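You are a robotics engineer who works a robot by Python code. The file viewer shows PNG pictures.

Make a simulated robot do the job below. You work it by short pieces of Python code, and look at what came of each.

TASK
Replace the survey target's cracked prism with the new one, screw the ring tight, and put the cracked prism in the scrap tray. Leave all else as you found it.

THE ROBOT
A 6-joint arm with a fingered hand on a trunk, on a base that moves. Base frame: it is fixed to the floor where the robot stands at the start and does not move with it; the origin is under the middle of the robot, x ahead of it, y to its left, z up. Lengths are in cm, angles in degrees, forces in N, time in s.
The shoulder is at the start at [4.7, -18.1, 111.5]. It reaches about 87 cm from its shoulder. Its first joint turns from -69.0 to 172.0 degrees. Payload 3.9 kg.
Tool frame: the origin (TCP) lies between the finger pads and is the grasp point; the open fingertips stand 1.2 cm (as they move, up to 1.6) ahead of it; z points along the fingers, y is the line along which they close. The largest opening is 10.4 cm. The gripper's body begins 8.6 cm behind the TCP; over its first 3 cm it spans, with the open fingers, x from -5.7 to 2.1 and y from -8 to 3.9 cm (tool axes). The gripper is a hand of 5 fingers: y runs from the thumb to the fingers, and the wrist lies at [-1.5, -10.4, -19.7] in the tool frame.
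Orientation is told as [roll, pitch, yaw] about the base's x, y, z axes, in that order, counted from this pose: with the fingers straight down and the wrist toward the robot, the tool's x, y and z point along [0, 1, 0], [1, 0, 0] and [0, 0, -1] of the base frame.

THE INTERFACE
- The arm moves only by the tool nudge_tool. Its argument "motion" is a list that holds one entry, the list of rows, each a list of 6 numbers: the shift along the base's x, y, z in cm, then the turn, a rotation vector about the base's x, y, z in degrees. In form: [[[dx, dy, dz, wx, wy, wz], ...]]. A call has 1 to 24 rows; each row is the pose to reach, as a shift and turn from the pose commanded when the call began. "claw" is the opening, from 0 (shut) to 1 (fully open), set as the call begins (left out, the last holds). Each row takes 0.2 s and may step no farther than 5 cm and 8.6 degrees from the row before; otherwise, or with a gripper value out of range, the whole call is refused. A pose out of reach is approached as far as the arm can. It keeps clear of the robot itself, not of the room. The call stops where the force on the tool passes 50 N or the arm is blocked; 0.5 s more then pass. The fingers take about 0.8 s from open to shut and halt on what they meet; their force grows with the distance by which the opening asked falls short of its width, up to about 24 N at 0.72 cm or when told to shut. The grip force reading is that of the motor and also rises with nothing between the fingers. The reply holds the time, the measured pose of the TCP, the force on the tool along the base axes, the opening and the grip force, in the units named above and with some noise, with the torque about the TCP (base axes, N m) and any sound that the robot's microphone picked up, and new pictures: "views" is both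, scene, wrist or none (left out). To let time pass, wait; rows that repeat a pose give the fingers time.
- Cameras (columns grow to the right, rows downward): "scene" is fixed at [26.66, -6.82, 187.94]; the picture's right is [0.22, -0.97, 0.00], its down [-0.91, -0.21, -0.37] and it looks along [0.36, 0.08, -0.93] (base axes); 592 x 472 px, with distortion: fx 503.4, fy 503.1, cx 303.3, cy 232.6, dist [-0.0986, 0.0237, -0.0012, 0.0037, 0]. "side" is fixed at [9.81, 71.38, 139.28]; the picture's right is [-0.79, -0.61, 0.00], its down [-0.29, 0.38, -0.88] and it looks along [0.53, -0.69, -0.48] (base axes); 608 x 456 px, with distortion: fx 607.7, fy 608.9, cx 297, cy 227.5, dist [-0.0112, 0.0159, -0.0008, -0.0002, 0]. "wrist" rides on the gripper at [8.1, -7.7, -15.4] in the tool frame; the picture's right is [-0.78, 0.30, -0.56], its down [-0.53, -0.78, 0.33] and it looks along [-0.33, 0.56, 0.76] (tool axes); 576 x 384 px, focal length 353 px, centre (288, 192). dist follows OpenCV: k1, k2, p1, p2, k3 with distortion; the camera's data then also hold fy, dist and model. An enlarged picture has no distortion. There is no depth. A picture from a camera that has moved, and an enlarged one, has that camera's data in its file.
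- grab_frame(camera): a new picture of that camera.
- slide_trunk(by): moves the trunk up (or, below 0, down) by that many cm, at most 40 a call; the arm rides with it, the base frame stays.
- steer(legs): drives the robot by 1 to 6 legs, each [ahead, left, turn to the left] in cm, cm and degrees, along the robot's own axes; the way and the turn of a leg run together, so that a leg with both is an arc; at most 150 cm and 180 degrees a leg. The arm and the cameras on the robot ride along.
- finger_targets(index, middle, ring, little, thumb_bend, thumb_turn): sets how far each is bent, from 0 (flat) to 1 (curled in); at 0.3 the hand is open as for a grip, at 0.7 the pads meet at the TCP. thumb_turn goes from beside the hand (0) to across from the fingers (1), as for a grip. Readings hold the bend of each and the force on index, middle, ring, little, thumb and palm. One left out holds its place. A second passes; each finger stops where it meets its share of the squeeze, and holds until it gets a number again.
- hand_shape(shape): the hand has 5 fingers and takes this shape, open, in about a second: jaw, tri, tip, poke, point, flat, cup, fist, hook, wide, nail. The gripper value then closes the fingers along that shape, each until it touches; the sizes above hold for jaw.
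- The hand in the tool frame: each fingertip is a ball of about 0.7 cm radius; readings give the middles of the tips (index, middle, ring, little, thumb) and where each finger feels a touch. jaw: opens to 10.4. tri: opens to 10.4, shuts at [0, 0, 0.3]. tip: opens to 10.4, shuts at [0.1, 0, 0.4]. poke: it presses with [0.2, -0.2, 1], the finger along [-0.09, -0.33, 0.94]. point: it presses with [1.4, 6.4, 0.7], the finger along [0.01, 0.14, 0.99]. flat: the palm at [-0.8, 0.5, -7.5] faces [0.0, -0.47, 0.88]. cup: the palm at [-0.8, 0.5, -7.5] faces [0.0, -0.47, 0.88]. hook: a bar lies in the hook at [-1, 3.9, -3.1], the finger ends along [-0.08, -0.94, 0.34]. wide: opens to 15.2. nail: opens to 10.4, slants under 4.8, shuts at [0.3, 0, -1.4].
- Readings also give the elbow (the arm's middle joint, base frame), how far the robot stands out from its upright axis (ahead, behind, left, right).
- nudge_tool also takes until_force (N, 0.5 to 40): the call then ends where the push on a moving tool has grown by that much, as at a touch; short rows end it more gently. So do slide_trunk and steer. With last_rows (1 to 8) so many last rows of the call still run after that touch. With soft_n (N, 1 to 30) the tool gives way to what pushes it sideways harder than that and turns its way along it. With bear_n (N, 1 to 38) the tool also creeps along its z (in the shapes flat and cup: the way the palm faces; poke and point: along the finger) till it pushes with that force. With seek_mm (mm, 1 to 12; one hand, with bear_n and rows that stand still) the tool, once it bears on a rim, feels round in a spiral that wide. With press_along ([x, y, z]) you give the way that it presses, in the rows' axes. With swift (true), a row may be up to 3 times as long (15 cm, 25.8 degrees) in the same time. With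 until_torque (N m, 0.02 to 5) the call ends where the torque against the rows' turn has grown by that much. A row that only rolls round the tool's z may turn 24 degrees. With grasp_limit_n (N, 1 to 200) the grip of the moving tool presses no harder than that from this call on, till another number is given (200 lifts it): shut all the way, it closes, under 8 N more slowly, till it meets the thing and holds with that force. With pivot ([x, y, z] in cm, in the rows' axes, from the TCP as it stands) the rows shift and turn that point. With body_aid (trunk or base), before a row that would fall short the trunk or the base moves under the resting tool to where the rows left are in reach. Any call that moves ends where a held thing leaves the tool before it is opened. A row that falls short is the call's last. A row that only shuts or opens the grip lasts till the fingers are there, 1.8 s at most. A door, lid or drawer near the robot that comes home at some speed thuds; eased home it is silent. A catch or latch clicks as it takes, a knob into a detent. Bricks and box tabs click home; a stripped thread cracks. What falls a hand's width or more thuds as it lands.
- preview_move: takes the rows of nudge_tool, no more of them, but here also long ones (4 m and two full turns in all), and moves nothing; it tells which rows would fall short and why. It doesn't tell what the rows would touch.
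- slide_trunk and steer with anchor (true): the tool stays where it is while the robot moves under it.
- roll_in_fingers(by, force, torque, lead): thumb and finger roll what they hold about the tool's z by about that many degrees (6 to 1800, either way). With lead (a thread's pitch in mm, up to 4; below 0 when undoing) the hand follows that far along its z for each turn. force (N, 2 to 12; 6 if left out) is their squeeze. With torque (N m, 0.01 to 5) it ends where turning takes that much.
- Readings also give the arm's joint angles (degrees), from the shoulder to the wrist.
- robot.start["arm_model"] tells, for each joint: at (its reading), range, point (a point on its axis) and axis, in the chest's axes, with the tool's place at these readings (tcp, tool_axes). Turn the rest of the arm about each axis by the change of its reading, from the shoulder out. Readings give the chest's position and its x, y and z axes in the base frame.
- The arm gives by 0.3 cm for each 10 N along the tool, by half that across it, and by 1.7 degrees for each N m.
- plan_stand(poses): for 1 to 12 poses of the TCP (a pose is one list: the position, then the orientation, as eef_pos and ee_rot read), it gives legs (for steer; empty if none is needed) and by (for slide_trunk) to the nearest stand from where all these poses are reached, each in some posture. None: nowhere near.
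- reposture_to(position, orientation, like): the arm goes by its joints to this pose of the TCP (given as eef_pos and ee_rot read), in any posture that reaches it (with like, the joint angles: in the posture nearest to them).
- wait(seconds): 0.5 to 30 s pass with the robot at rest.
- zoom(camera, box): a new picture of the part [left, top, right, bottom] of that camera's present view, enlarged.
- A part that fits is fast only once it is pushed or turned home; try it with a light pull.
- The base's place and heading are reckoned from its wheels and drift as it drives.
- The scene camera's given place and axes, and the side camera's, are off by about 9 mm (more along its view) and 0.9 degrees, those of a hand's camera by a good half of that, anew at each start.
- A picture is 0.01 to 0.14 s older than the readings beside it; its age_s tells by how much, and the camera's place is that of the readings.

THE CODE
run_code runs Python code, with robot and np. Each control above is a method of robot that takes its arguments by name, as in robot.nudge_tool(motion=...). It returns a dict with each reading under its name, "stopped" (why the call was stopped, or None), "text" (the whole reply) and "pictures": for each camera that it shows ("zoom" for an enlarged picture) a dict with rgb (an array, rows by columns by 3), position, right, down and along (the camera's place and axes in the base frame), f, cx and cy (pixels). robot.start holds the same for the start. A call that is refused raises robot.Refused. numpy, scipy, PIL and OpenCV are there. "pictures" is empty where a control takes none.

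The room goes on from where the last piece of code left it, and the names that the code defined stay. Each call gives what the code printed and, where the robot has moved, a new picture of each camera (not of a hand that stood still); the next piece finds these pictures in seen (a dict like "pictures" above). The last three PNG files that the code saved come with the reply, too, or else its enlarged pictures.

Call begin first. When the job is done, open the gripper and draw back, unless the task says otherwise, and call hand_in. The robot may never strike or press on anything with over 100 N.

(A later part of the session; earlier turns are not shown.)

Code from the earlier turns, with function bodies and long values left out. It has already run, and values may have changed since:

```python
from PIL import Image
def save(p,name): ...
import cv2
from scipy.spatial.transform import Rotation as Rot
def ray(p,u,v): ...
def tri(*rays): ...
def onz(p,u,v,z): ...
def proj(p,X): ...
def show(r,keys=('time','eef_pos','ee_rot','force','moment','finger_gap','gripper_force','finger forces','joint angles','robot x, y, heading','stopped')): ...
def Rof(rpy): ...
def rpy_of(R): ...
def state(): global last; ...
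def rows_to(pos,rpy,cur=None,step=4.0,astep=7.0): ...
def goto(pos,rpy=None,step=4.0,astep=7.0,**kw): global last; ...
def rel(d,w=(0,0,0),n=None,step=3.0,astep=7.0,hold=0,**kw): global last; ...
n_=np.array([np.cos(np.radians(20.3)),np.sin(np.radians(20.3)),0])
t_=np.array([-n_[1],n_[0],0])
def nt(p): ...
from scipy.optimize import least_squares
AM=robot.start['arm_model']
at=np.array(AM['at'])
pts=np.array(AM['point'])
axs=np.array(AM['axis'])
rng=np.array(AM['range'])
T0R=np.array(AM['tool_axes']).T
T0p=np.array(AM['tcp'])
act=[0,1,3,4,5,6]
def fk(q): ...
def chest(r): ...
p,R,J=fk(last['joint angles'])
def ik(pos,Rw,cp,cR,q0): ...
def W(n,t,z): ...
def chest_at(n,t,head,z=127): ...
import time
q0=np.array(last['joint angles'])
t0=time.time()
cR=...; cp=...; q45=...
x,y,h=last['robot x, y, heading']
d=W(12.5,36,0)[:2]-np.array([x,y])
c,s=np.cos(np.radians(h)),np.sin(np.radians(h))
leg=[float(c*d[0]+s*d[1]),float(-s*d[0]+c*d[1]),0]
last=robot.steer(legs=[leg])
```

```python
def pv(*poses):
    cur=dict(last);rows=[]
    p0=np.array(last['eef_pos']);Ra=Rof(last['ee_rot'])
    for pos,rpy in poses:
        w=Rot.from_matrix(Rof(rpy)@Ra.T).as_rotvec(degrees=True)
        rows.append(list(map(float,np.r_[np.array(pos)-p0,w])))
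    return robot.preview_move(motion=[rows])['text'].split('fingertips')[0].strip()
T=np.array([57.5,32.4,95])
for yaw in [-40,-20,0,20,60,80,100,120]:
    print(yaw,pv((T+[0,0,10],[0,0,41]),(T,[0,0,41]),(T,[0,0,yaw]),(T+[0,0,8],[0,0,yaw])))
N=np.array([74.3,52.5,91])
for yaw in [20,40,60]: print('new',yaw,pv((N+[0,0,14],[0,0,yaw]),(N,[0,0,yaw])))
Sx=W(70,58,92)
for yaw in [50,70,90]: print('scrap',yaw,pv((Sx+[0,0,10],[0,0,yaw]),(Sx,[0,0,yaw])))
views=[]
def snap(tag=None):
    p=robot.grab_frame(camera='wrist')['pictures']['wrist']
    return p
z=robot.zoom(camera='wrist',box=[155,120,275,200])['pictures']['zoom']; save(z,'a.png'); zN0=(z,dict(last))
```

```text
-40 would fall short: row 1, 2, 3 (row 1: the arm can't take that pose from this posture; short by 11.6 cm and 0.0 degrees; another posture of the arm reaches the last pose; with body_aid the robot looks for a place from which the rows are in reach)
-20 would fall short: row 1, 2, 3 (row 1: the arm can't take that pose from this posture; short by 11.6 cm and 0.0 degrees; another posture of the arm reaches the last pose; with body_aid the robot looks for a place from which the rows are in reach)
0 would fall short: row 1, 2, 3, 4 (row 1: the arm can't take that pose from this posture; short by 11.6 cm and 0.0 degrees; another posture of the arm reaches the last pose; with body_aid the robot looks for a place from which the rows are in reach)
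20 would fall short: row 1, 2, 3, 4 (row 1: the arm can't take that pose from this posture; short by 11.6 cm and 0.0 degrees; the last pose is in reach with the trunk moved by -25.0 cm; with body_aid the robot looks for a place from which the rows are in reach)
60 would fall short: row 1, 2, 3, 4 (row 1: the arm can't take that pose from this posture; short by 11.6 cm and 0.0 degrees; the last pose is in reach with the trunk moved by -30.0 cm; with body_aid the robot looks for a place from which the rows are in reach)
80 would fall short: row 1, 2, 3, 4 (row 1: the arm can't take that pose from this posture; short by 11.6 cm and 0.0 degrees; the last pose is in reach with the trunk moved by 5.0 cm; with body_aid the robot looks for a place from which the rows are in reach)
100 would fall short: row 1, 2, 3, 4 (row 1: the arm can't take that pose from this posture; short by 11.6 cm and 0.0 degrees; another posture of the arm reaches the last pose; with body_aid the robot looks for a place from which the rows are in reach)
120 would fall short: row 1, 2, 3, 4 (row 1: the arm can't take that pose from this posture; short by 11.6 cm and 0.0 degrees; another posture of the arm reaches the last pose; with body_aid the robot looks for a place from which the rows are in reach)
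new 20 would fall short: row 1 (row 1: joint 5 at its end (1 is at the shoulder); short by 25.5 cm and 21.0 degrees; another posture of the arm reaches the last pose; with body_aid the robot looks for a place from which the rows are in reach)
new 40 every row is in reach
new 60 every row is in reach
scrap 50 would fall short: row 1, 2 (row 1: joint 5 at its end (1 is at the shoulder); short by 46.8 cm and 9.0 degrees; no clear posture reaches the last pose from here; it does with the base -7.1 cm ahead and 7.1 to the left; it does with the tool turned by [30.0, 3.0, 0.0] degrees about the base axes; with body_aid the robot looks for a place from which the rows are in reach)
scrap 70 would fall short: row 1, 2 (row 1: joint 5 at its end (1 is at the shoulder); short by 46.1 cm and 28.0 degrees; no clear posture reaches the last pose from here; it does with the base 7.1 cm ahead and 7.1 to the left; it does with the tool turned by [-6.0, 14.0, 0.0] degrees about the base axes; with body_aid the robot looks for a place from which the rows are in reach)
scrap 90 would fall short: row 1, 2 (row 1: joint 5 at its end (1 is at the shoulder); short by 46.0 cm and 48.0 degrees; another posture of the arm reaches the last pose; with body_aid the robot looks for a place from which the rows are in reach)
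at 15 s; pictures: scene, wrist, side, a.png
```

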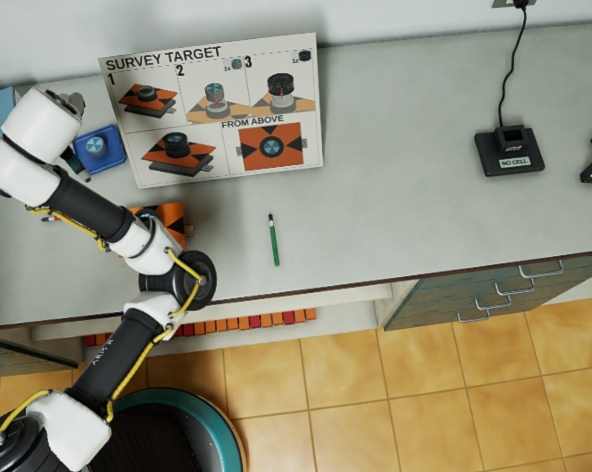

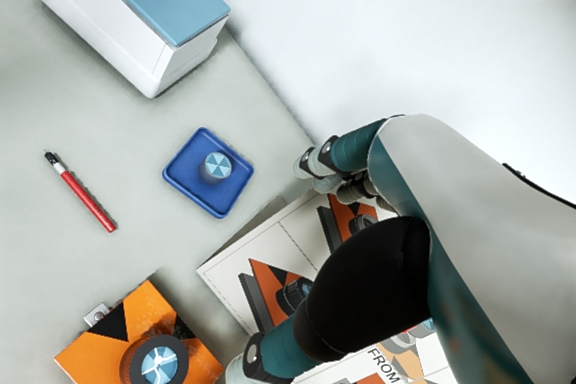

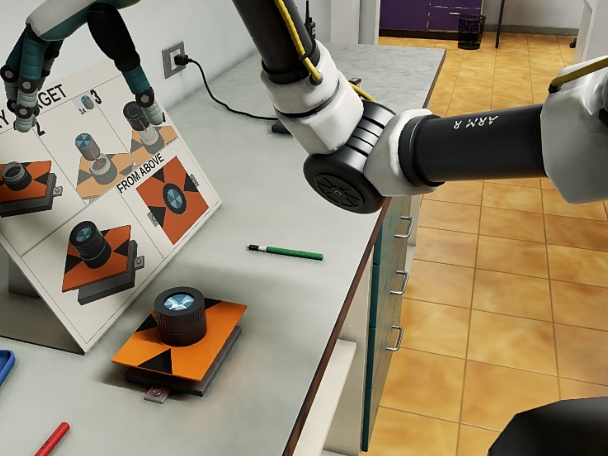

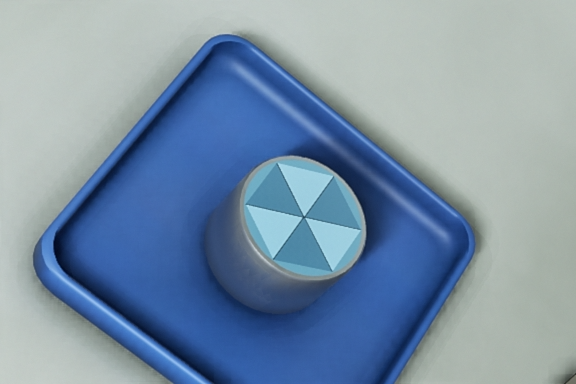

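```python
axn=axs/np.maximum(np.linalg.norm(axs,axis=1,keepdims=True),1e-9)
def bfk(Q):
    n=len(Q);R=np.tile(np.eye(3),(n,1,1));p=np.zeros((n,3));Js=[];As=[]
    for k,i in enumerate(act):
        Js.append(R@pts[i]+p);As.append(R@axn[i])
        Ri=Rot.from_rotvec(np.radians(Q[:,k]-at[i])[:,None]*axn[i]).as_matrix()
        p=p+np.einsum('nij,nj->ni',R,pts[i]-Ri@pts[i]);R=R@Ri
    return R@T0p+p,R@T0R,np.stack(Js,1),np.stack(As,1)
def bik(Pl,Rl,Q,it=60):
    Q=Q.copy()
    for k in range(it):
        p,R,Js,As=bfk(Q)
        e=np.c_[Pl-p,30*Rot.from_matrix(Rl@R.transpose(0,2,1)).as_rotvec()]
        Jm=np.concatenate([np.cross(As,p[:,None]-Js),30*As],2).transpose(0,2,1)
        lam=3.0 if k<it*0.6 else 0.3
        dq=np.linalg.solve(Jm.transpose(0,2,1)@Jm+lam**2*np.eye(6),np.einsum('nij,ni->nj',Jm,e)[...,None])[...,0]
        dq=np.degrees(dq);m=np.abs(dq).max(1,keepdims=True);dq*=np.minimum(1,15/np.maximum(m,1e-9))
        Q=np.clip(Q+dq,rng[act,0],rng[act,1])
    return Q,np.linalg.norm(e,axis=1)
# map in robot frame, chest at z=127, upright
xs=np.arange(45,91,5);ys=np.arange(-50,31,10);yaws=np.arange(-90,91,10)
for cz,tz in [(127,95),(127,103),(134,95)]:
    G=np.array([(x,y,w) for x in xs for y in ys for w in yaws],float)
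    Pl=np.c_[G[:,0]+2.2,G[:,1]+0.5,np.full(len(G),tz-cz)]
    Rl=np.array([Rof([0,0,w]) for w in G[:,2]])
    Q,e=bik(Pl,Rl,np.tile([30,30,80,25,-70,0.],(len(G),1)))
    ok=(e<0.1).reshape(len(xs),len(ys),len(yaws))
    print(cz,tz,'y:',ys)
    for i,x in enumerate(xs):
        s=''
        for j in range(len(ys)):
            w=yaws[ok[i,j]]
            s+=(f'{w.min():4d}..{w.max():3d}'+('*' if len(w)!=(w.max()-w.min())//10+1 else ' ') if len(w) else '    -     ')
        print(x,s)
```

```text
127 95 y: [-50 -40 -30 -20 -10   0  10  20  30]
45  -90.. 80  -90.. 90  -90.. 90  -90.. 80*  30.. 60     -         -         -         -     
50  -90.. 70  -90.. 80  -90.. 80  -90.. 80   20.. 70   70.. 80     -         -         -     
55  -90.. 50  -90.. 80  -90.. 90  -90.. 90   10.. 90   60.. 90     -         -         -     
60  -90.. 30  -90.. 60  -90.. 80  -90.. 90  -10.. 90   40.. 90   90.. 90     -         -     
65  -70..  0  -80.. 30  -90.. 60  -90.. 70  -70.. 80   20.. 70   60.. 60     -         -     
70     -      -50..  0  -60.. 30  -60.. 40  -50.. 50    0.. 40     -         -         -     
75     -         -         -         -         -         -         -         -         -     
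80     -         -         -         -         -         -         -         -         -     
85     -         -         -         -         -         -         -         -         -     
90     -         -         -         -         -         -         -         -         -     
127 103 y: [-50 -40 -30 -20 -10   0  10  20  30]
45  -80.. 70* -50.. 80  -60.. 80  -30.. 60*    -         -         -         -         -     
50  -90.. 70  -80.. 70  -80.. 70  -80.. 60   20.. 40     -         -         -         -     
55  -90.. 50  -90.. 70  -90.. 70  -80.. 70   10.. 60   60.. 80     -         -         -     
60  -90.. 30  -90.. 60  -90.. 90  -90.. 80  -10.. 90   50.. 90   90.. 90     -         -     
65  -70.. 10  -90.. 40  -90.. 60  -90.. 80  -80.. 80   30.. 80   70.. 70     -         -     
70     -      -60.. 10  -70.. 30  -60.. 50  -50.. 50   10.. 50     -         -         -     
75     -         -      -20..-20  -30.. 10  -10.. 10     -         -         -         -     
80     -         -         -         -         -         -         -         -         -     
85     -         -         -         -         -         -         -         -         -     
90     -         -         -         -         -         -         -         -         -     
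134 95 y: [-50 -40 -30 -20 -10   0  10  20  30]
45  -90.. 90  -90.. 90  -90.. 90  -90.. 90   30.. 80   90.. 90     -         -         -     
50  -90.. 60  -90.. 90  -90.. 90  -90.. 90   10.. 90   70.. 90     -         -         -     
55  -90.. 40  -90.. 70  -90.. 90  -90.. 90    0.. 90   50.. 90     -         -         -     
60  -90.. 20  -90.. 50  -90.. 70  -90.. 90  -90.. 90*  30.. 90   80.. 80     -         -     
65  -50..-20  -70.. 20  -80.. 50  -80.. 60  -60.. 70   20.. 60     -         -         -     
70     -         -      -50.. 10  -40.. 30  -30.. 40  -10.. 20     -         -         -     
75     -         -         -         -         -         -         -         -         -     
80     -         -         -         -         -         -         -         -         -     
85     -         -         -         -         -         -         -         -         -     
90     -         -         -         -         -         -         -         -         -
at 15 s; pictures: none, as the robot has not moved
```

```python
def chest2(bn,bt,hd,z):
    f=(127-z)/15
    pitch=1.2+7*max(f,-0.15); xo=-1.8+3*max(f,-0.15)
    Rz=Rot.from_euler('z',hd,degrees=True).as_matrix()
    return W(bn,bt,z)+Rz@np.array([xo,-0.55,0]),Rz@Rot.from_euler('y',pitch,degrees=True).as_matrix()
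yaws=np.arange(-70,121,10)
def yr(P,cp,cR):
    Pl=np.tile(cR.T@(P-cp),(len(yaws),1));Rl=np.array([cR.T@Rof([0,0,w]) for w in yaws])
    Q,e=bik(Pl,Rl,np.tile([30,30,80,25,-70,0.],(len(yaws),1)))
    w=yaws[e<0.1]
    return (f'{w.min():4d}..{w.max():3d}'+('*' if len(w)!=(w.max()-w.min())//10+1 else ' ') if len(w) else '    -     ')
for (bn,bt,hd) in [(12.5,35,25),(14,35,25),(14,40,20),(14,30,30),(14,25,35),(12,25,35),(12,20,40),(15,35,20)]:
    for z in [127,120]:
        cp,cR=chest2(bn,bt,hd,z)
        print((bn,bt,hd,z),'tgt',yr(W(65,10.7,94),cp,cR),'tgt+',yr(W(65,10.7,104),cp,cR),'new',yr(W(88,23.5,90.5),cp,cR),'new+',yr(W(88,23.5,100),cp,cR),'park',yr(W(62,-4,90),cp,cR),'parkL',yr(W(58,24,90),cp,cR))
```

```text
(12.5, 35, 25, 127) tgt  -70..110  tgt+  -50..100  new     -      new+  -10.. 50  park  -70..120  parkL   30..110 
(12.5, 35, 25, 120) tgt  -50..100  tgt+   40.. 80  new  -20.. 60  new+  -20.. 60  park  -60..110  parkL   40.. 80 
(14, 35, 25, 127) tgt  -70..110  tgt+  -40..100  new    0.. 40  new+  -20.. 60  park  -70..120  parkL   30..100 
(14, 35, 25, 120) tgt  -50..100  tgt+   40.. 90  new  -30.. 70  new+  -30.. 70  park  -50..110* parkL   40.. 70 
(14, 40, 20, 127) tgt  -70..100  tgt+  -50.. 90  new   10.. 20  new+  -10.. 40  park  -70..110  parkL   20..100 
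(14, 40, 20, 120) tgt  -60..100  tgt+   40.. 80  new  -20.. 50  new+  -30.. 60  park  -70..100  parkL   30.. 80 
(14, 30, 30, 127) tgt  -60..120  tgt+  -40..100  new  -10.. 60  new+  -20.. 70  park  -70..120  parkL   50..110 
(14, 30, 30, 120) tgt  -40..110  tgt+   50..100  new  -30.. 80  new+  -30.. 80  park  -40..120* parkL   50.. 70 
(14, 25, 35, 127) tgt  -60..120  tgt+  -30..110  new  -10.. 70  new+  -20.. 80  park  -60..120* parkL   60..110 
(14, 25, 35, 120) tgt  -40..120  tgt+   60..110  new  -30.. 80  new+  -30.. 90  park  -30..120* parkL   70.. 70 
(12, 25, 35, 127) tgt  -60..120  tgt+  -30..110  new   10.. 50  new+  -10.. 60  park  -60..120  parkL   50..110 
(12, 25, 35, 120) tgt  -40..110  tgt+   60..100  new  -20.. 70  new+  -20.. 80  park  -30..120* parkL   60.. 80 
(12, 20, 40, 127) tgt  -50..120  tgt+  -30..110  new   10.. 50  new+  -10.. 70  park  -50..120* parkL   60..120 
(12, 20, 40, 120) tgt  -40..120  tgt+   60..110  new  -20.. 80  new+  -20.. 80  park  -20..120* parkL   70.. 80 
(15, 35, 20, 127) tgt  -70..100  tgt+  -60.. 90  new    0.. 40  new+  -20.. 50  park  -70..110  parkL   50.. 90 
(15, 35, 20, 120) tgt  -60.. 90  tgt+     -      new  -20.. 60  new+  -30.. 70  park  -60..100  parkL   60.. 60
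at 15 s; pictures: none, as the robot has not moved
```

```python
def drive_to(n,t,hd):
    global last
    x,y,h=last['robot x, y, heading']
    if abs(hd-h)>1:
        last=robot.steer(legs=[[0,0,float(hd-h)]])
        x,y,h=last['robot x, y, heading']
    d=W(n,t,0)[:2]-np.array([x,y]);c,s=np.cos(np.radians(h)),np.sin(np.radians(h))
    last=robot.steer(legs=[[float(c*d[0]+s*d[1]),float(-s*d[0]+c*d[1]),0]])
    show(last)
drive_to(13,30,30)
for P,yaw in [([55,34,108],30),([57.5,32.4,104],30),([57.5,32.4,95],30)]:
    print(robot.preview_move(motion=[rows_to(P,[0,0,yaw])])['text'])
```

```text
{'time': 18.0, 'eef_pos': [60.53, 22.27, 121.31], 'ee_rot': [0.3, -0.1, 30.4], 'force': [0.5, -0.6, 1.0], 'moment': [0.04, -0.02, 0.02], 'finger_gap': 10.36, 'gripper_force': 0.1, 'finger forces': [0.0, 0.1, 0.0, 0.0, 0.1, 0.0], 'joint angles': [46.8, 50.0, 0.0, 119.8, 57.6, -116.5, 25.0], 'robot x, y, heading': [1.9, 32.91, 30.3], 'stopped': None}
would fall short: row 2, 3, 4, 5 (row 2: joint 5 at its end (1 is at the shoulder); short by 2.5 cm and 1.0 degrees; another posture of the arm reaches the last pose; with body_aid the robot looks for a place from which the rows are in reach)
fingertips at the last pose, as now bent (base frame): [[59.6, 37.8, 108.0], [60.5, 36.4, 107.9], [61.4, 34.9, 108.3], [61.9, 33.5, 110.2], [49.7, 31.4, 108.1]]
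every row is in reach
fingertips at the last pose, as now bent (base frame): [[62.1, 36.2, 104.0], [63.0, 34.8, 103.9], [63.9, 33.3, 104.3], [64.4, 31.9, 106.2], [52.2, 29.8, 104.1]]
every row is in reach
fingertips at the last pose, as now bent (base frame): [[62.1, 36.2, 95.0], [63.0, 34.8, 94.9], [63.9, 33.3, 95.3], [64.4, 31.9, 97.2], [52.2, 29.8, 95.1]]
at 18 s; pictures: scene, wrist, side
```

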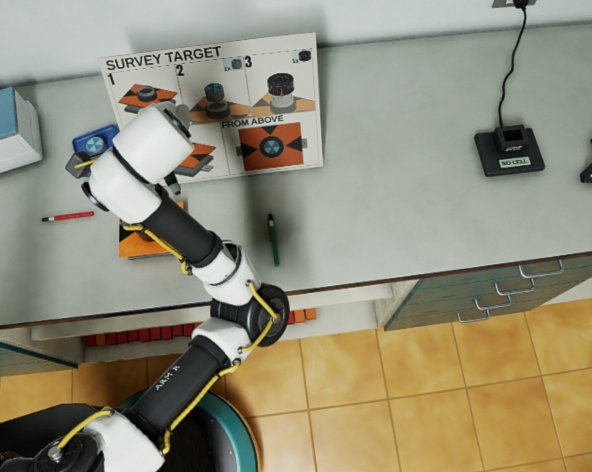

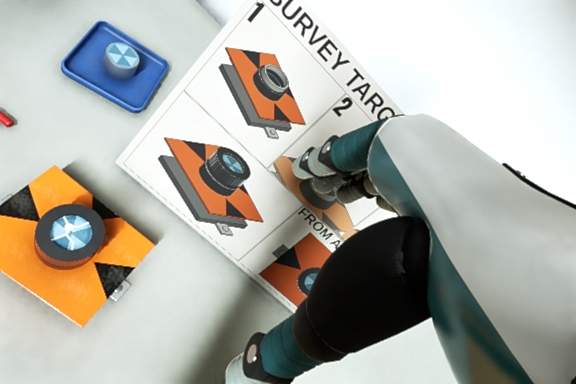

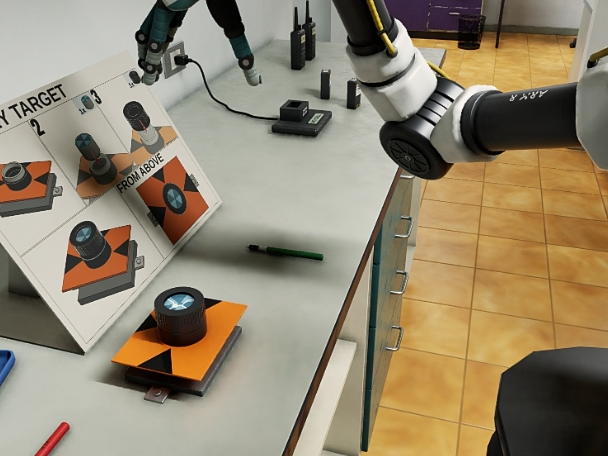

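```python
V=[]
def zoom_at(X,half=75,cam='wrist',name=None):
    p=robot.grab_frame(camera=cam)['pictures'][cam]
    u,v=proj(p,X)[0]
    H,Wd=p['rgb'].shape[:2]
    hw=half*Wd/H
    l=int(np.clip(u-hw,0,Wd-2*hw));t=int(np.clip(v-half,0,H-2*half))
    z=robot.zoom(camera=cam,box=[l,t,int(l+2*hw),int(t+2*half)])['pictures']['zoom']
    if name: save(z,name)
    return z
def collect(X=[57.5,32.4,94],half=110):
    st=state()
    z=zoom_at(X,half)
    V.append(dict(z=z,pos=np.array(st['eef_pos']),rpy=np.array(st['ee_rot'])))
    return z
def sheet(ps,name,cols=2):
    ims=[np.asarray(p['rgb']).astype(np.uint8) for p in ps]
    h=max(i.shape[0] for i in ims);w=max(i.shape[1] for i in ims)
    rows=(len(ims)+cols-1)//cols
    S=np.zeros((rows*h,cols*w,3),np.uint8)
    for k,i in enumerate(ims): S[k//cols*h:k//cols*h+i.shape[0],k%cols*w:k%cols*w+i.shape[1]]=i
    Image.fromarray(S).save(name)
collect()
for P,yaw in [([60,24,109],30),([59,27,103],30),([59,27,103],-15),([60,28,103],75)]:
    t=robot.preview_move(motion=[rows_to(P,[0,0,yaw])])['text'].split('fingertips')[0];print(t)
    if 'every row' in t:
        goto(P,[0,0,yaw]);show(last);collect()
sheet([v['z'] for v in V],'a.png')
```

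```text
every row is in reach

{'time': 20.0, 'eef_pos': [59.82, 23.89, 109.13], 'ee_rot': [-0.1, -0.1, 30.0], 'force': [-0.8, 0.5, 0.7], 'moment': [0.02, -0.02, 0.0], 'finger_gap': 10.36, 'gripper_force': 0.0, 'finger forces': [0.0, 0.0, 0.0, 0.0, 0.1, 0.0], 'joint angles': [20.5, 55.5, 0.0, 126.3, 51.5, -94.4, 29.5], 'robot x, y, heading': [1.9, 32.93, 30.3], 'stopped': None}
every row is in reach

{'time': 22.1, 'eef_pos': [58.98, 27.25, 103.12], 'ee_rot': [-0.1, -0.1, 30.0], 'force': [-0.7, 0.7, 0.2], 'moment': [0.03, 0.0, -0.03], 'finger_gap': 10.36, 'gripper_force': 0.0, 'finger forces': [0.1, 0.1, 0.0, 0.1, 0.1, 0.0], 'joint angles': [18.2, 36.7, 0.0, 125.2, 34.2, -99.0, 20.6], 'robot x, y, heading': [1.89, 32.93, 30.3], 'stopped': None}
every row is in reach

{'time': 24.5, 'eef_pos': [59.0, 27.02, 102.97], 'ee_rot': [0.3, 0.3, -15.3], 'force': [0.9, -0.4, 0.3], 'moment': [-0.03, -0.04, -0.01], 'finger_gap': 10.36, 'gripper_force': 0.0, 'finger forces': [0.0, 0.0, 0.0, 0.0, 0.0, 0.0], 'joint angles': [27.3, 9.4, 0.0, 116.0, -17.5, -113.7, 32.6], 'robot x, y, heading': [1.9, 32.93, 30.3], 'stopped': None}
every row is in reach

{'time': 28.8, 'eef_pos': [59.96, 27.93, 103.11], 'ee_rot': [0.0, -0.2, 75.2], 'force': [-0.4, -0.4, 0.2], 'moment': [0.0, 0.03, -0.04], 'finger_gap': 10.36, 'gripper_force': 0.0, 'finger forces': [0.0, 0.0, 0.1, 0.0, 0.0, 0.0], 'joint angles': [25.1, 46.4, 0.0, 110.7, 71.4, -92.7, -20.5], 'robot x, y, heading': [1.9, 32.93, 30.3], 'stopped': None}
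at 29 s; pictures: scene, wrist, side, a.png
```

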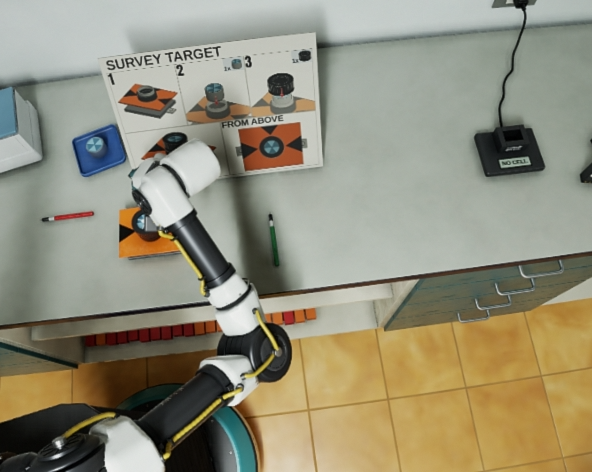

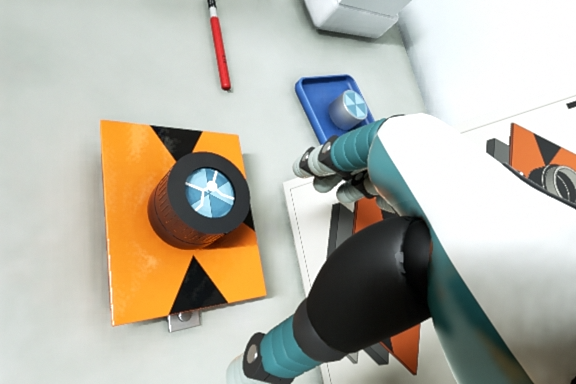

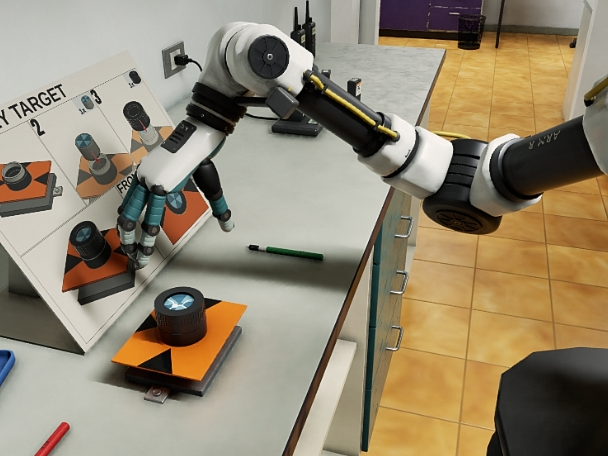

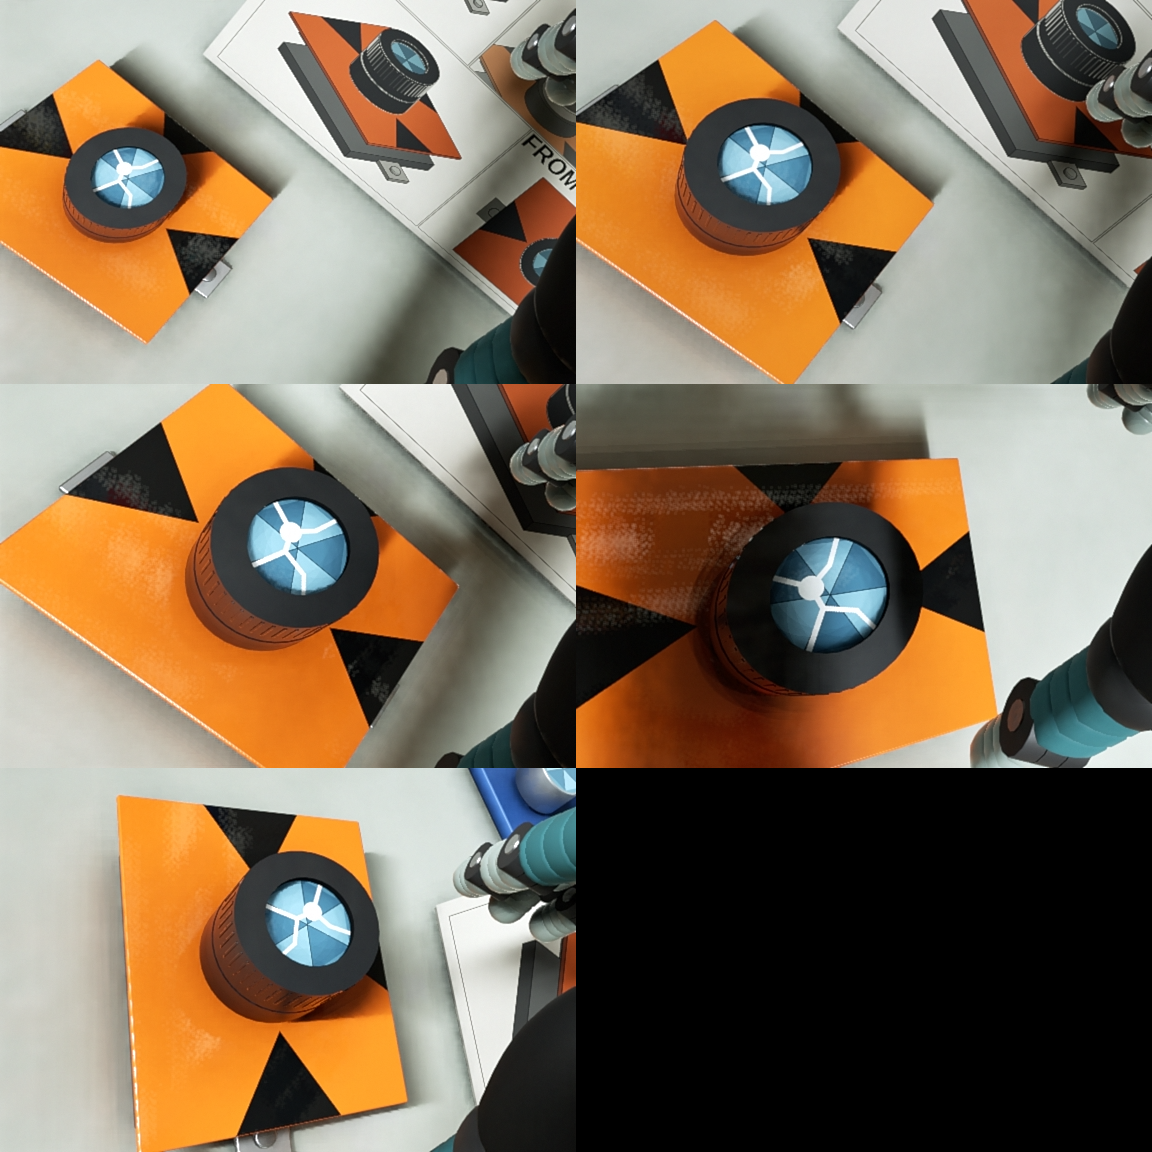

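```python
obs0={0:dict(FL=(98,60),FR=(274,198),NR=(147,343),tipL=(72,158),tipR=(167,229),LbF=(53,95),RbF=(238,238),RbN=(190,294),D=(124,170),CC=(204,53)),
1:dict(FL=(716,20),FR=(933,204),tipL=(686,143),tipR=(807,238),LbF=(660,60),RbF=(896,252),RbN=(842,324),D=(760,153),CC=(838,27)),
2:dict(FR=(459,585),tipL=(198,522),tipR=(331,627),LbF=(161,422),RbF=(422,642),RbN=(371,727),D=(290,532)),
3:dict(FR=(958,458),NR=(997,717),tipL=(697,625),RbF=(969,531),RbN=(984,632),D=(810,588)),
4:dict(FL=(358,822),FR=(407,1102),tipR=(280,1031),LbF=(297,816),RbF=(341,1114),RbN=(237,1136),D=(312,911),CC=(436,904))}
OBS=[]
for k,o in obs0.items():
    for n,(u,v) in o.items(): OBS.append((k,n,u-576*(k%2),v-384*(k//2)))
def camR(p): return np.array([p['right'],p['down'],p['along']]).T
for v in V:
    Rt=Rof(v['rpy']);print(np.round(Rt.T@(v['z']['position']-v['pos']),2),np.round((Rt.T@camR(v['z'])).T.ravel(),3))
def corr(p,x,ext=None):
    R=camR(p);q=dict(p)
    pos=np.array(p['position'])+R@x[:3];R2=R@Rot.from_rotvec(np.radians(x[3:6])).as_matrix()
    if ext is not None:
        pos=pos+ext[:3];R2=Rot.from_rotvec(np.radians(ext[3:])).as_matrix()@R2
    q['position']=pos;q['right'],q['down'],q['along']=R2.T
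    return q
def bundle(V,OBS):
    names=sorted({o[1] for o in OBS})
    X0=np.array([tri(*[ray(V[k]['z'],u,v) for k,m,u,v in OBS if m==n])[0] for n in names])
    nv=len(V)
    def f(x):
        X=x[6+6*nv:].reshape(-1,3);E=x[6:6+6*nv].reshape(-1,6)
        C=[corr(V[k]['z'],x[:6],E[k]) for k in range(nv)]
        r=[(proj(C[k],X[names.index(n)])[0]-[u,v])/1.0 for k,n,u,v in OBS]
        return np.r_[np.ravel(r),x[:3]/0.35,x[3:6]/0.4,(E[:,:3]/0.05).ravel(),(E[:,3:]/0.1).ravel()]
    s=least_squares(f,np.r_[np.zeros(6+6*nv),X0.ravel()])
    cov=np.linalg.inv(s.jac.T@s.jac);sd=np.sqrt(np.diag(cov))
    print('he',np.round(s.x[:6],2),'sd',np.round(sd[:6],2),'rms',np.sqrt(np.mean(s.fun[:2*len(OBS)]**2)))
    X=s.x[6+6*nv:].reshape(-1,3);SD=sd[6+6*nv:].reshape(-1,3)
    for n,a,b,c in zip(names,X,X0,SD): print(n,np.round(a,2),np.round(b,2),np.round(c,2))
    print(np.round(s.x[6:6+6*nv].reshape(-1,6),2))
    return s.x[:6],dict(zip(names,X)),s.x[6:6+6*nv].reshape(-1,6)
HE,PT,EX=bundle(V,OBS)
```

```text
[  8.12  -7.82 -15.45] [-0.776  0.295 -0.557 -0.534 -0.777  0.333 -0.334  0.556  0.761]
[  8.02  -7.74 -15.52] [-0.776  0.296 -0.557 -0.535 -0.777  0.333 -0.334  0.556  0.761]
[  8.17  -7.7  -15.43] [-0.776  0.297 -0.556 -0.535 -0.777  0.332 -0.333  0.555  0.762]
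[  8.18  -7.77 -15.66] [-0.775  0.297 -0.557 -0.536 -0.777  0.331 -0.335  0.555  0.761]
[  8.02  -7.75 -15.37] [-0.777  0.295 -0.556 -0.533 -0.778  0.332 -0.335  0.554  0.762]
he [ 0.13  0.1   0.06 -0.12  0.26 -0.08] sd [0.23 0.17 0.28 0.29 0.23 0.31] rms 0.6784072383779519
CC [66.96 39.9  90.61] [67.04 40.44 89.9 ] [0.19 0.18 0.51]
D [57.18 33.04 97.73] [57.11 33.33 97.45] [0.08 0.09 0.41]
FL [59.91 40.81 93.77] [59.84 41.32 93.2 ] [0.14 0.16 0.46]
FR [64.7  27.66 93.63] [64.69 27.94 93.31] [0.1  0.08 0.43]
LbF [56.83 39.72 93.67] [56.71 40.16 93.26] [0.12 0.14 0.46]
NR [54.23 24.04 93.9 ] [54.16 24.28 93.73] [0.09 0.1  0.43]
RbF [61.45 26.56 93.75] [61.42 26.81 93.41] [0.08 0.08 0.43]
RbN [57.43 25.08 93.75] [57.37 25.3  93.37] [0.08 0.07 0.43]
tipL [55.92 35.54 93.97] [55.8  35.86 93.95] [0.09 0.1  0.45]
tipR [58.18 29.33 93.84] [58.16 29.64 93.2 ] [0.09 0.08 0.45]
[[ 0.01  0.02  0.01  0.07 -0.03 -0.06]
 [-0.02  0.   -0.02 -0.02  0.04  0.02]
 [-0.01 -0.05  0.01 -0.08  0.01 -0.11]
 [ 0.01  0.01  0.    0.02  0.    0.11]
 [ 0.    0.02  0.    0.03 -0.03  0.02]]
at 29 s; pictures: none, as the robot has not moved
```

```python
goto([57.06,32.43,104],[0,0,40]);show(last)
for sh in ['tip','tri']:
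    last=robot.hand_shape(shape=sh);print(sh,last['finger_gap'],last['fingertips'],last['bend'])
    for c in [0.7,0.5,0.34]:
        rel([0,0,0],hold=3,claw=c);print(c,last['finger_gap'],last['fingertips'])
zt=robot.zoom(camera='wrist',box=[150,130,420,330])['pictures']['zoom'];save(zt,'b.png')
def circle(c,r,n=72):
    a=np.linspace(0,2*np.pi,n,endpoint=False);return np.array(c)+r*np.c_[np.cos(a),np.sin(a),0*a]
def overlay(p,sets,scale=1):
    im=np.ascontiguousarray(np.asarray(p['rgb']).astype(np.uint8))
    if scale!=1: im=cv2.resize(im,None,fx=scale,fy=scale,interpolation=cv2.INTER_CUBIC)
    cols=[(255,0,0),(0,255,0),(0,255,255),(255,0,255),(255,255,0)]
    for k,Sx in enumerate(sets):
        for u,v in proj(p,Sx): cv2.circle(im,(int(round((u+.5)*scale-.5)),int(round((v+.5)*scale-.5))),1,cols[k%5],-1)
    return dict(rgb=im)
C=np.array([57.06,32.43])
sheet([overlay(corr(V[k]['z'],HE,EX[k]),[circle([*C,98.1],2.6),circle([*C,93.75],2.6)]) for k in [1,2,3,4]],'a.png')
```

```text
{'time': 31.0, 'eef_pos': [57.15, 32.41, 104.05], 'ee_rot': [0.2, 0.1, 39.8], 'force': [0.8, -0.7, 0.5], 'moment': [0.0, 0.03, 0.04], 'finger_gap': 10.36, 'gripper_force': 0.0, 'finger forces': [0.1, 0.0, 0.1, 0.0, 0.1, 0.1], 'joint angles': [24.7, 23.0, 0.0, 124.6, 29.5, -107.6, 7.9], 'robot x, y, heading': [1.9, 32.93, 30.3], 'stopped': None}
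tip 10.33 [[0.1, 5.76, 0.27], [-0.99, -0.3, -4.51], [-2.52, -0.65, -5.16], [-3.78, -0.9, -5.63], [0.02, -5.91, 0.18]] [0.31, 0.92, 0.93, 0.93, 0.3, 0.97]
0.7 7.29 [[0.11, 4.28, 0.41], [-0.85, -0.34, -4.71], [-2.54, -0.74, -5.49], [-3.69, -0.79, -6.24], [-0.07, -4.56, 0.33]]
0.5 5.05 [[0.07, 3.28, 0.43], [-0.85, -0.34, -4.71], [-2.54, -0.74, -5.49], [-3.58, -0.8, -6.2], [-0.01, -3.49, 0.33]]
0.34 3.32 [[-0.03, 2.35, 0.38], [-0.85, -0.34, -4.71], [-2.54, -0.74, -5.49], [-3.7, -0.84, -6.28], [0.01, -2.59, 0.32]]
tri 9.3 [[0.79, 5.68, 0.34], [-0.95, 5.34, 0.41], [-2.54, -0.74, -5.49], [-3.7, -0.84, -6.28], [0.02, -5.89, 0.03]] [0.32, 0.35, 0.95, 0.96, 0.34, 0.98]
0.7 7.18 [[0.92, 4.22, 0.45], [-0.83, 4.38, 0.4], [-2.54, -0.74, -5.49], [-3.6, -0.82, -6.11], [-0.01, -4.42, 0.29]]
0.5 5.16 [[0.92, 3.28, 0.41], [-0.87, 3.25, 0.39], [-2.54, -0.74, -5.49], [-3.67, -0.8, -6.06], [0.05, -3.39, 0.21]]
0.34 3.63 [[0.97, 2.46, 0.42], [-0.86, 2.52, 0.42], [-2.54, -0.74, -5.49], [-3.57, -0.8, -6.13], [0.04, -2.47, 0.37]]
at 42 s; pictures: scene, wrist, side, b.png, a.png
```

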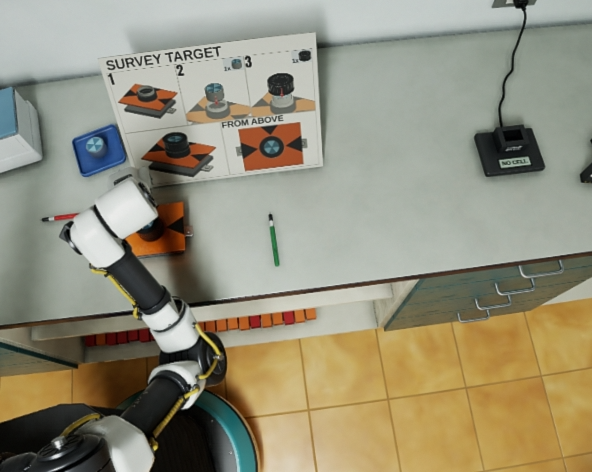

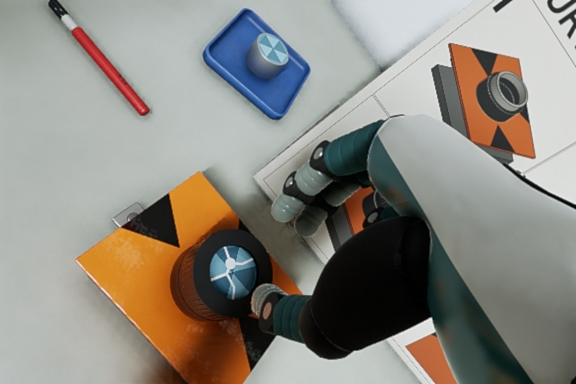

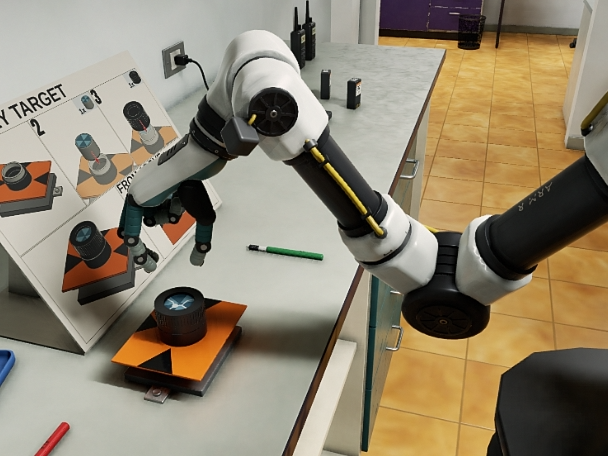

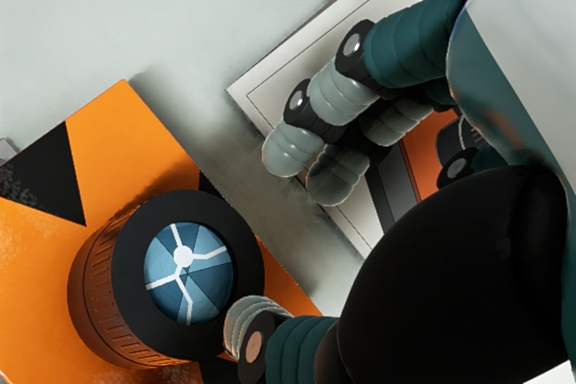

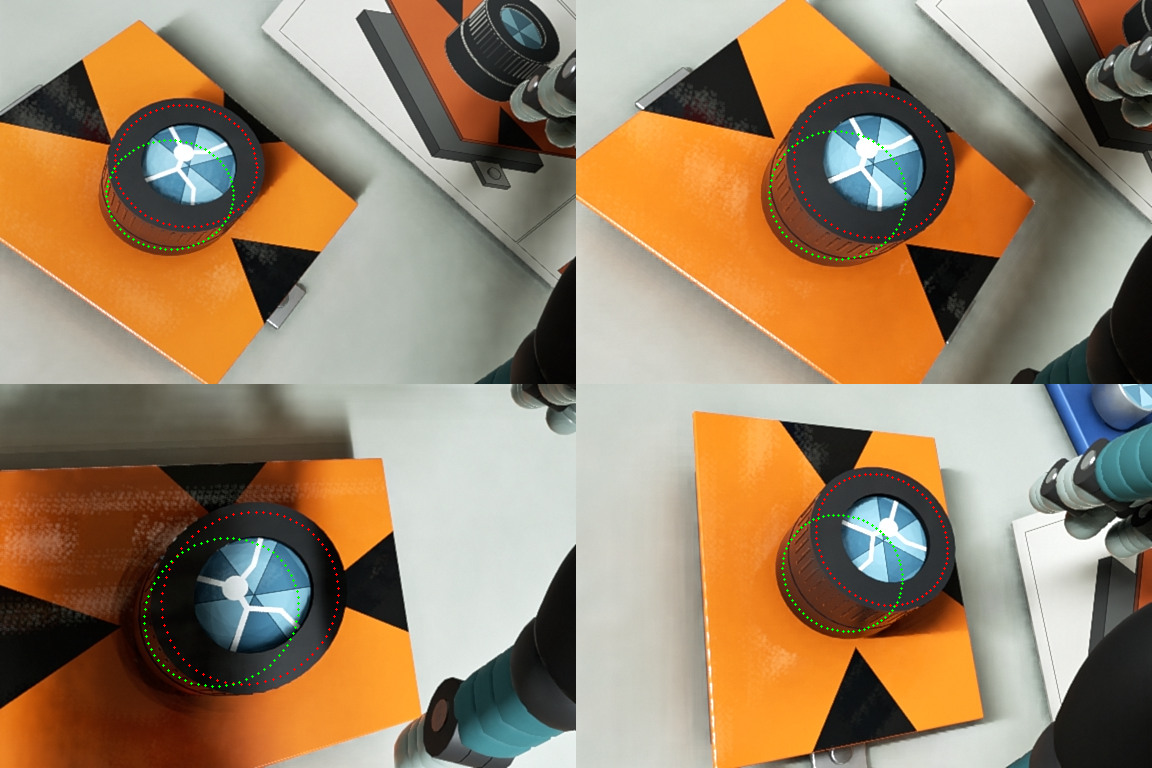

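```python
goto([*C,101],[0,0,40],claw=0.27);show(last);print(last['fingertips'])
r=rel([0,0,-4],n=16,until_force=2.0);print(r['text'])
r=state();show(r)
rel([0,0,1.5]);show(last)
r=rel([0,0,-2.4],n=24,until_force=1.5);show(r);print(r['fingertips'])
z=robot.zoom(camera='side',box=[100,220,280,380])['pictures']['zoom'];save(z,'a.png')
```

```text
{'time': 43.1, 'eef_pos': [56.97, 32.39, 100.97], 'ee_rot': [0.0, -0.2, 40.0], 'force': [0.3, 0.3, -0.8], 'moment': [0.03, -0.01, -0.03], 'finger_gap': 2.69, 'gripper_force': 0.1, 'finger forces': [0.0, 0.0, 0.0, 0.1, 0.0, 0.0], 'joint angles': [20.4, 21.8, 0.0, 123.9, 27.0, -102.9, 5.9], 'robot x, y, heading': [1.9, 32.93, 30.3], 'stopped': None}
[[0.83, 1.81, 0.31], [-0.95, 1.71, 0.14], [-2.56, -0.71, -5.73], [-3.66, -0.83, -6.31], [0.08, -1.24, 0.12]]
STOP stopped in row 8: the force on the tool changed by as much as was asked; the commanded pose now lies on the row's line, as far along as the tool got
time: 45.1
eef_pos: [56.93, 32.48, 99.34]
ee_rot: [0.0, -0.2, 40.0]
force: [-0.6, -0.1, 0.2]
moment: [0.0, 0.01, 0.03]
finger_gap: 2.57
gripper_force: 0.1
shape: tri
bend: [0.59, 0.59, 0.95, 0.96, 0.61, 1.0]
finger forces: [0.0, 0.0, 0.0, 0.0, 0.0, 0.0]
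fingertips: [[0.89, 2.07, 0.39], [-0.93, 2.1, 0.36], [-2.57, -0.64, -5.52], [-3.59, -0.76, -6.28], [0.02, -2.13, 0.24]]
joint angles: [18.6, 21.3, 0.0, 122.9, 26.1, -100.4, 4.9]
elbow: [29.12, 13.95, 98.72]
joints allow a turn about the tool's z of: [90.0, -70.0]
trunk travel left (down, up): [-37.3, 8.4]
robot x, y, heading: [1.9, 32.93, 30.3]
stands out: [53.2, 31.6, 28.6, 37.0]
chest position: [0.03, 31.32, 127.01]
chest axes: [[0.8619, 0.5066, -0.0208], [-0.5067, 0.8621, 0.0027], [0.0193, 0.0082, 0.9998]]
stopped in row 8: the force on the tool changed by as much as was asked; the commanded pose now lies on the row's line, as far along as the tool got
{'time': 45.7, 'eef_pos': [56.92, 32.48, 99.35], 'ee_rot': [0.0, -0.2, 40.0], 'force': [0.1, -0.5, 0.5], 'moment': [0.02, 0.01, 0.0], 'finger_gap': 2.57, 'gripper_force': 0.0, 'finger forces': [0.0, 0.1, 0.0, 0.1, 0.0, 0.0], 'joint angles': [18.6, 21.3, 0.0, 123.0, 26.1, -100.4, 5.0], 'robot x, y, heading': [1.9, 32.93, 30.3], 'stopped': None}
{'time': 46.3, 'eef_pos': [56.93, 32.51, 100.98], 'ee_rot': [0.0, -0.2, 40.0], 'force': [0.1, 0.7, 0.2], 'moment': [-0.01, 0.01, -0.02], 'finger_gap': 2.57, 'gripper_force': 0.1, 'finger forces': [0.1, 0.0, 0.1, 0.0, 0.0, 0.0], 'joint angles': [20.4, 21.8, 0.0, 123.8, 27.1, -102.8, 5.9], 'robot x, y, heading': [1.9, 32.93, 30.3], 'stopped': None}
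STOP stopped in row 18: the force on the tool changed by as much as was asked; the commanded pose now lies on the row's line, as far along as the tool got
{'time': 50.3, 'eef_pos': [57.09, 32.37, 99.35], 'ee_rot': [0.0, -0.2, 40.0], 'force': [-0.7, -0.7, 0.5], 'moment': [-0.02, 0.0, 0.01], 'finger_gap': 2.67, 'gripper_force': 0.1, 'finger forces': [0.0, 0.0, 0.0, 0.0, 0.0, 0.0], 'joint angles': [18.5, 21.4, 0.0, 122.9, 26.2, -100.3, 5.0], 'robot x, y, heading': [1.9, 32.93, 30.3], 'stopped': "stopped in row 18: the force on the tool changed by as much as was asked; the commanded pose now lies on the row's line, as far along as the tool got"}
[[0.89, 2.07, 0.39], [-0.93, 2.1, 0.36], [-2.57, -0.64, -5.52], [-3.59, -0.76, -6.28], [-0.04, -2.18, 0.3]]
at 50 s; pictures: scene, wrist, side, a.png
```

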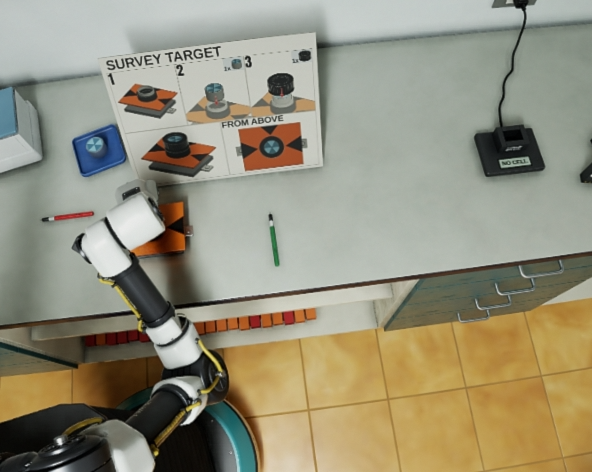

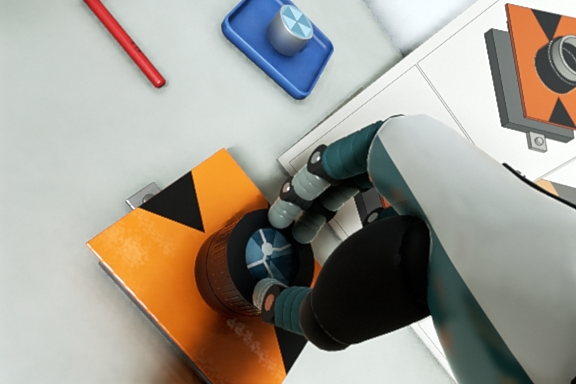

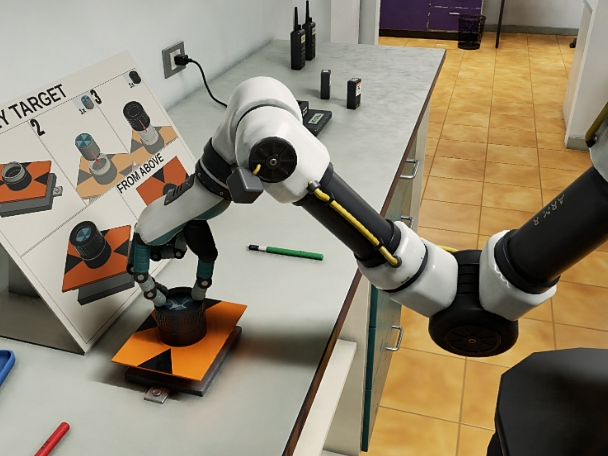

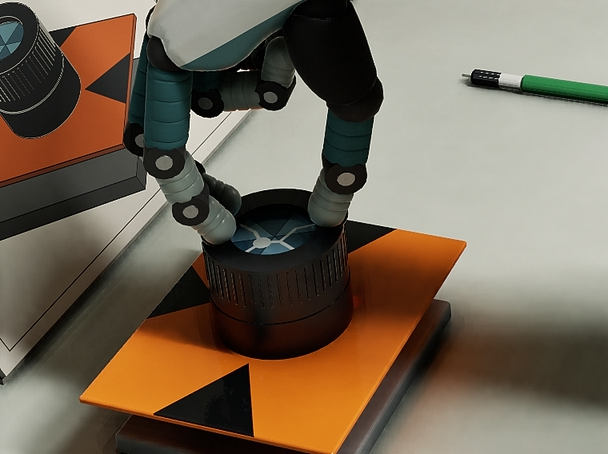

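```python
def elbow_check(P,yaw,rp=(0,0)):
    cp,cR=chest(last)
    Q,e=bik(np.array([cR.T@(np.array(P)-cp)]),np.array([cR.T@Rof([*rp,yaw])]),np.array([np.array(last['joint angles'])[act]]))
    _,_,Js,_=bfk(Q)
    return round(float(e[0]),2),np.round(Q[0]),nt(cp+cR@Js[0,2])
for yaw in [-30,-15,0,30,60,90,105]: print(yaw,elbow_check([*C,97.3],yaw))
rel([0,0,1.5])
rel([0,0,0],hold=3,claw=0.75)
goto([*C,100.8],[0,0,-15]);show(last)
goto([*C,97.3],[0,0,-15],step=1.0,until_force=4);show(last)
goto([*C,97.3],[0,0,-15]);show(last);print(last['elbow'])
z=robot.zoom(camera='side',box=[100,220,280,380])['pictures']['zoom'];save(z,'a.png')
```

```text
-30 (0.0, array([  25.,   -7.,  104.,  -40., -104.,   44.]), array([32.8, 19.2, 98.1]))
-15 (0.0, array([  22.,   -4.,  110.,  -30., -102.,   32.]), array([31.8, 17.4, 97.3]))
0 (0.0, array([  20.,    1.,  115.,  -17., -101.,   22.]), array([31.2, 14.5, 96.7]))
30 (0.0, array([ 17.,  16., 120.,  15., -98.,   8.]), array([30.7,  5.8, 97.2]))
60 (0.0, array([ 17.,  30., 117.,  46., -93.,  -9.]), array([ 31.4,  -1.9, 100.4]))
90 (0.0, array([ 25.,  33., 107.,  66., -99., -37.]), array([ 34.5,  -2.9, 102.9]))
105 (0.0, array([  30.,   31.,  100.,   71., -108.,  -51.]), array([ 36.7,  -1.5, 103.6]))
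{'time': 54.4, 'eef_pos': [57.14, 32.57, 100.86], 'ee_rot': [-0.1, 0.2, -14.8], 'force': [0.2, -0.1, 0.1], 'moment': [-0.02, 0.0, 0.02], 'finger_gap': 7.95, 'gripper_force': 0.0, 'finger forces': [0.1, 0.0, 0.0, 0.0, 0.1, 0.0], 'joint angles': [26.9, -4.8, 0.0, 112.1, -31.7, -107.2, 28.3], 'robot x, y, heading': [1.9, 32.93, 30.3], 'stopped': None}
{'time': 56.3, 'eef_pos': [57.12, 32.44, 97.33], 'ee_rot': [-0.2, 0.1, -14.6], 'force': [0.3, 0.8, 0.5], 'moment': [0.06, 0.02, 0.04], 'finger_gap': 7.95, 'gripper_force': 0.0, 'finger forces': [0.0, 0.0, 0.0, 0.0, 0.0, 0.1], 'joint angles': [22.3, -4.5, 0.0, 110.9, -30.5, -102.0, 31.1], 'robot x, y, heading': [1.9, 32.93, 30.3], 'stopped': None}
{'time': 56.9, 'eef_pos': [57.2, 32.35, 97.26], 'ee_rot': [0.1, -0.2, -15.1], 'force': [0.8, -0.3, -0.2], 'moment': [0.01, -0.02, 0.03], 'finger_gap': 7.95, 'gripper_force': 0.0, 'finger forces': [0.0, 0.1, 0.0, 0.0, 0.0, 0.1], 'joint angles': [21.9, -4.7, 0.0, 111.1, -31.0, -101.6, 31.6], 'robot x, y, heading': [1.9, 32.93, 30.3], 'stopped': None}
[23.7, 27.69, 96.88]
at 57 s; pictures: scene, wrist, side, a.png
```

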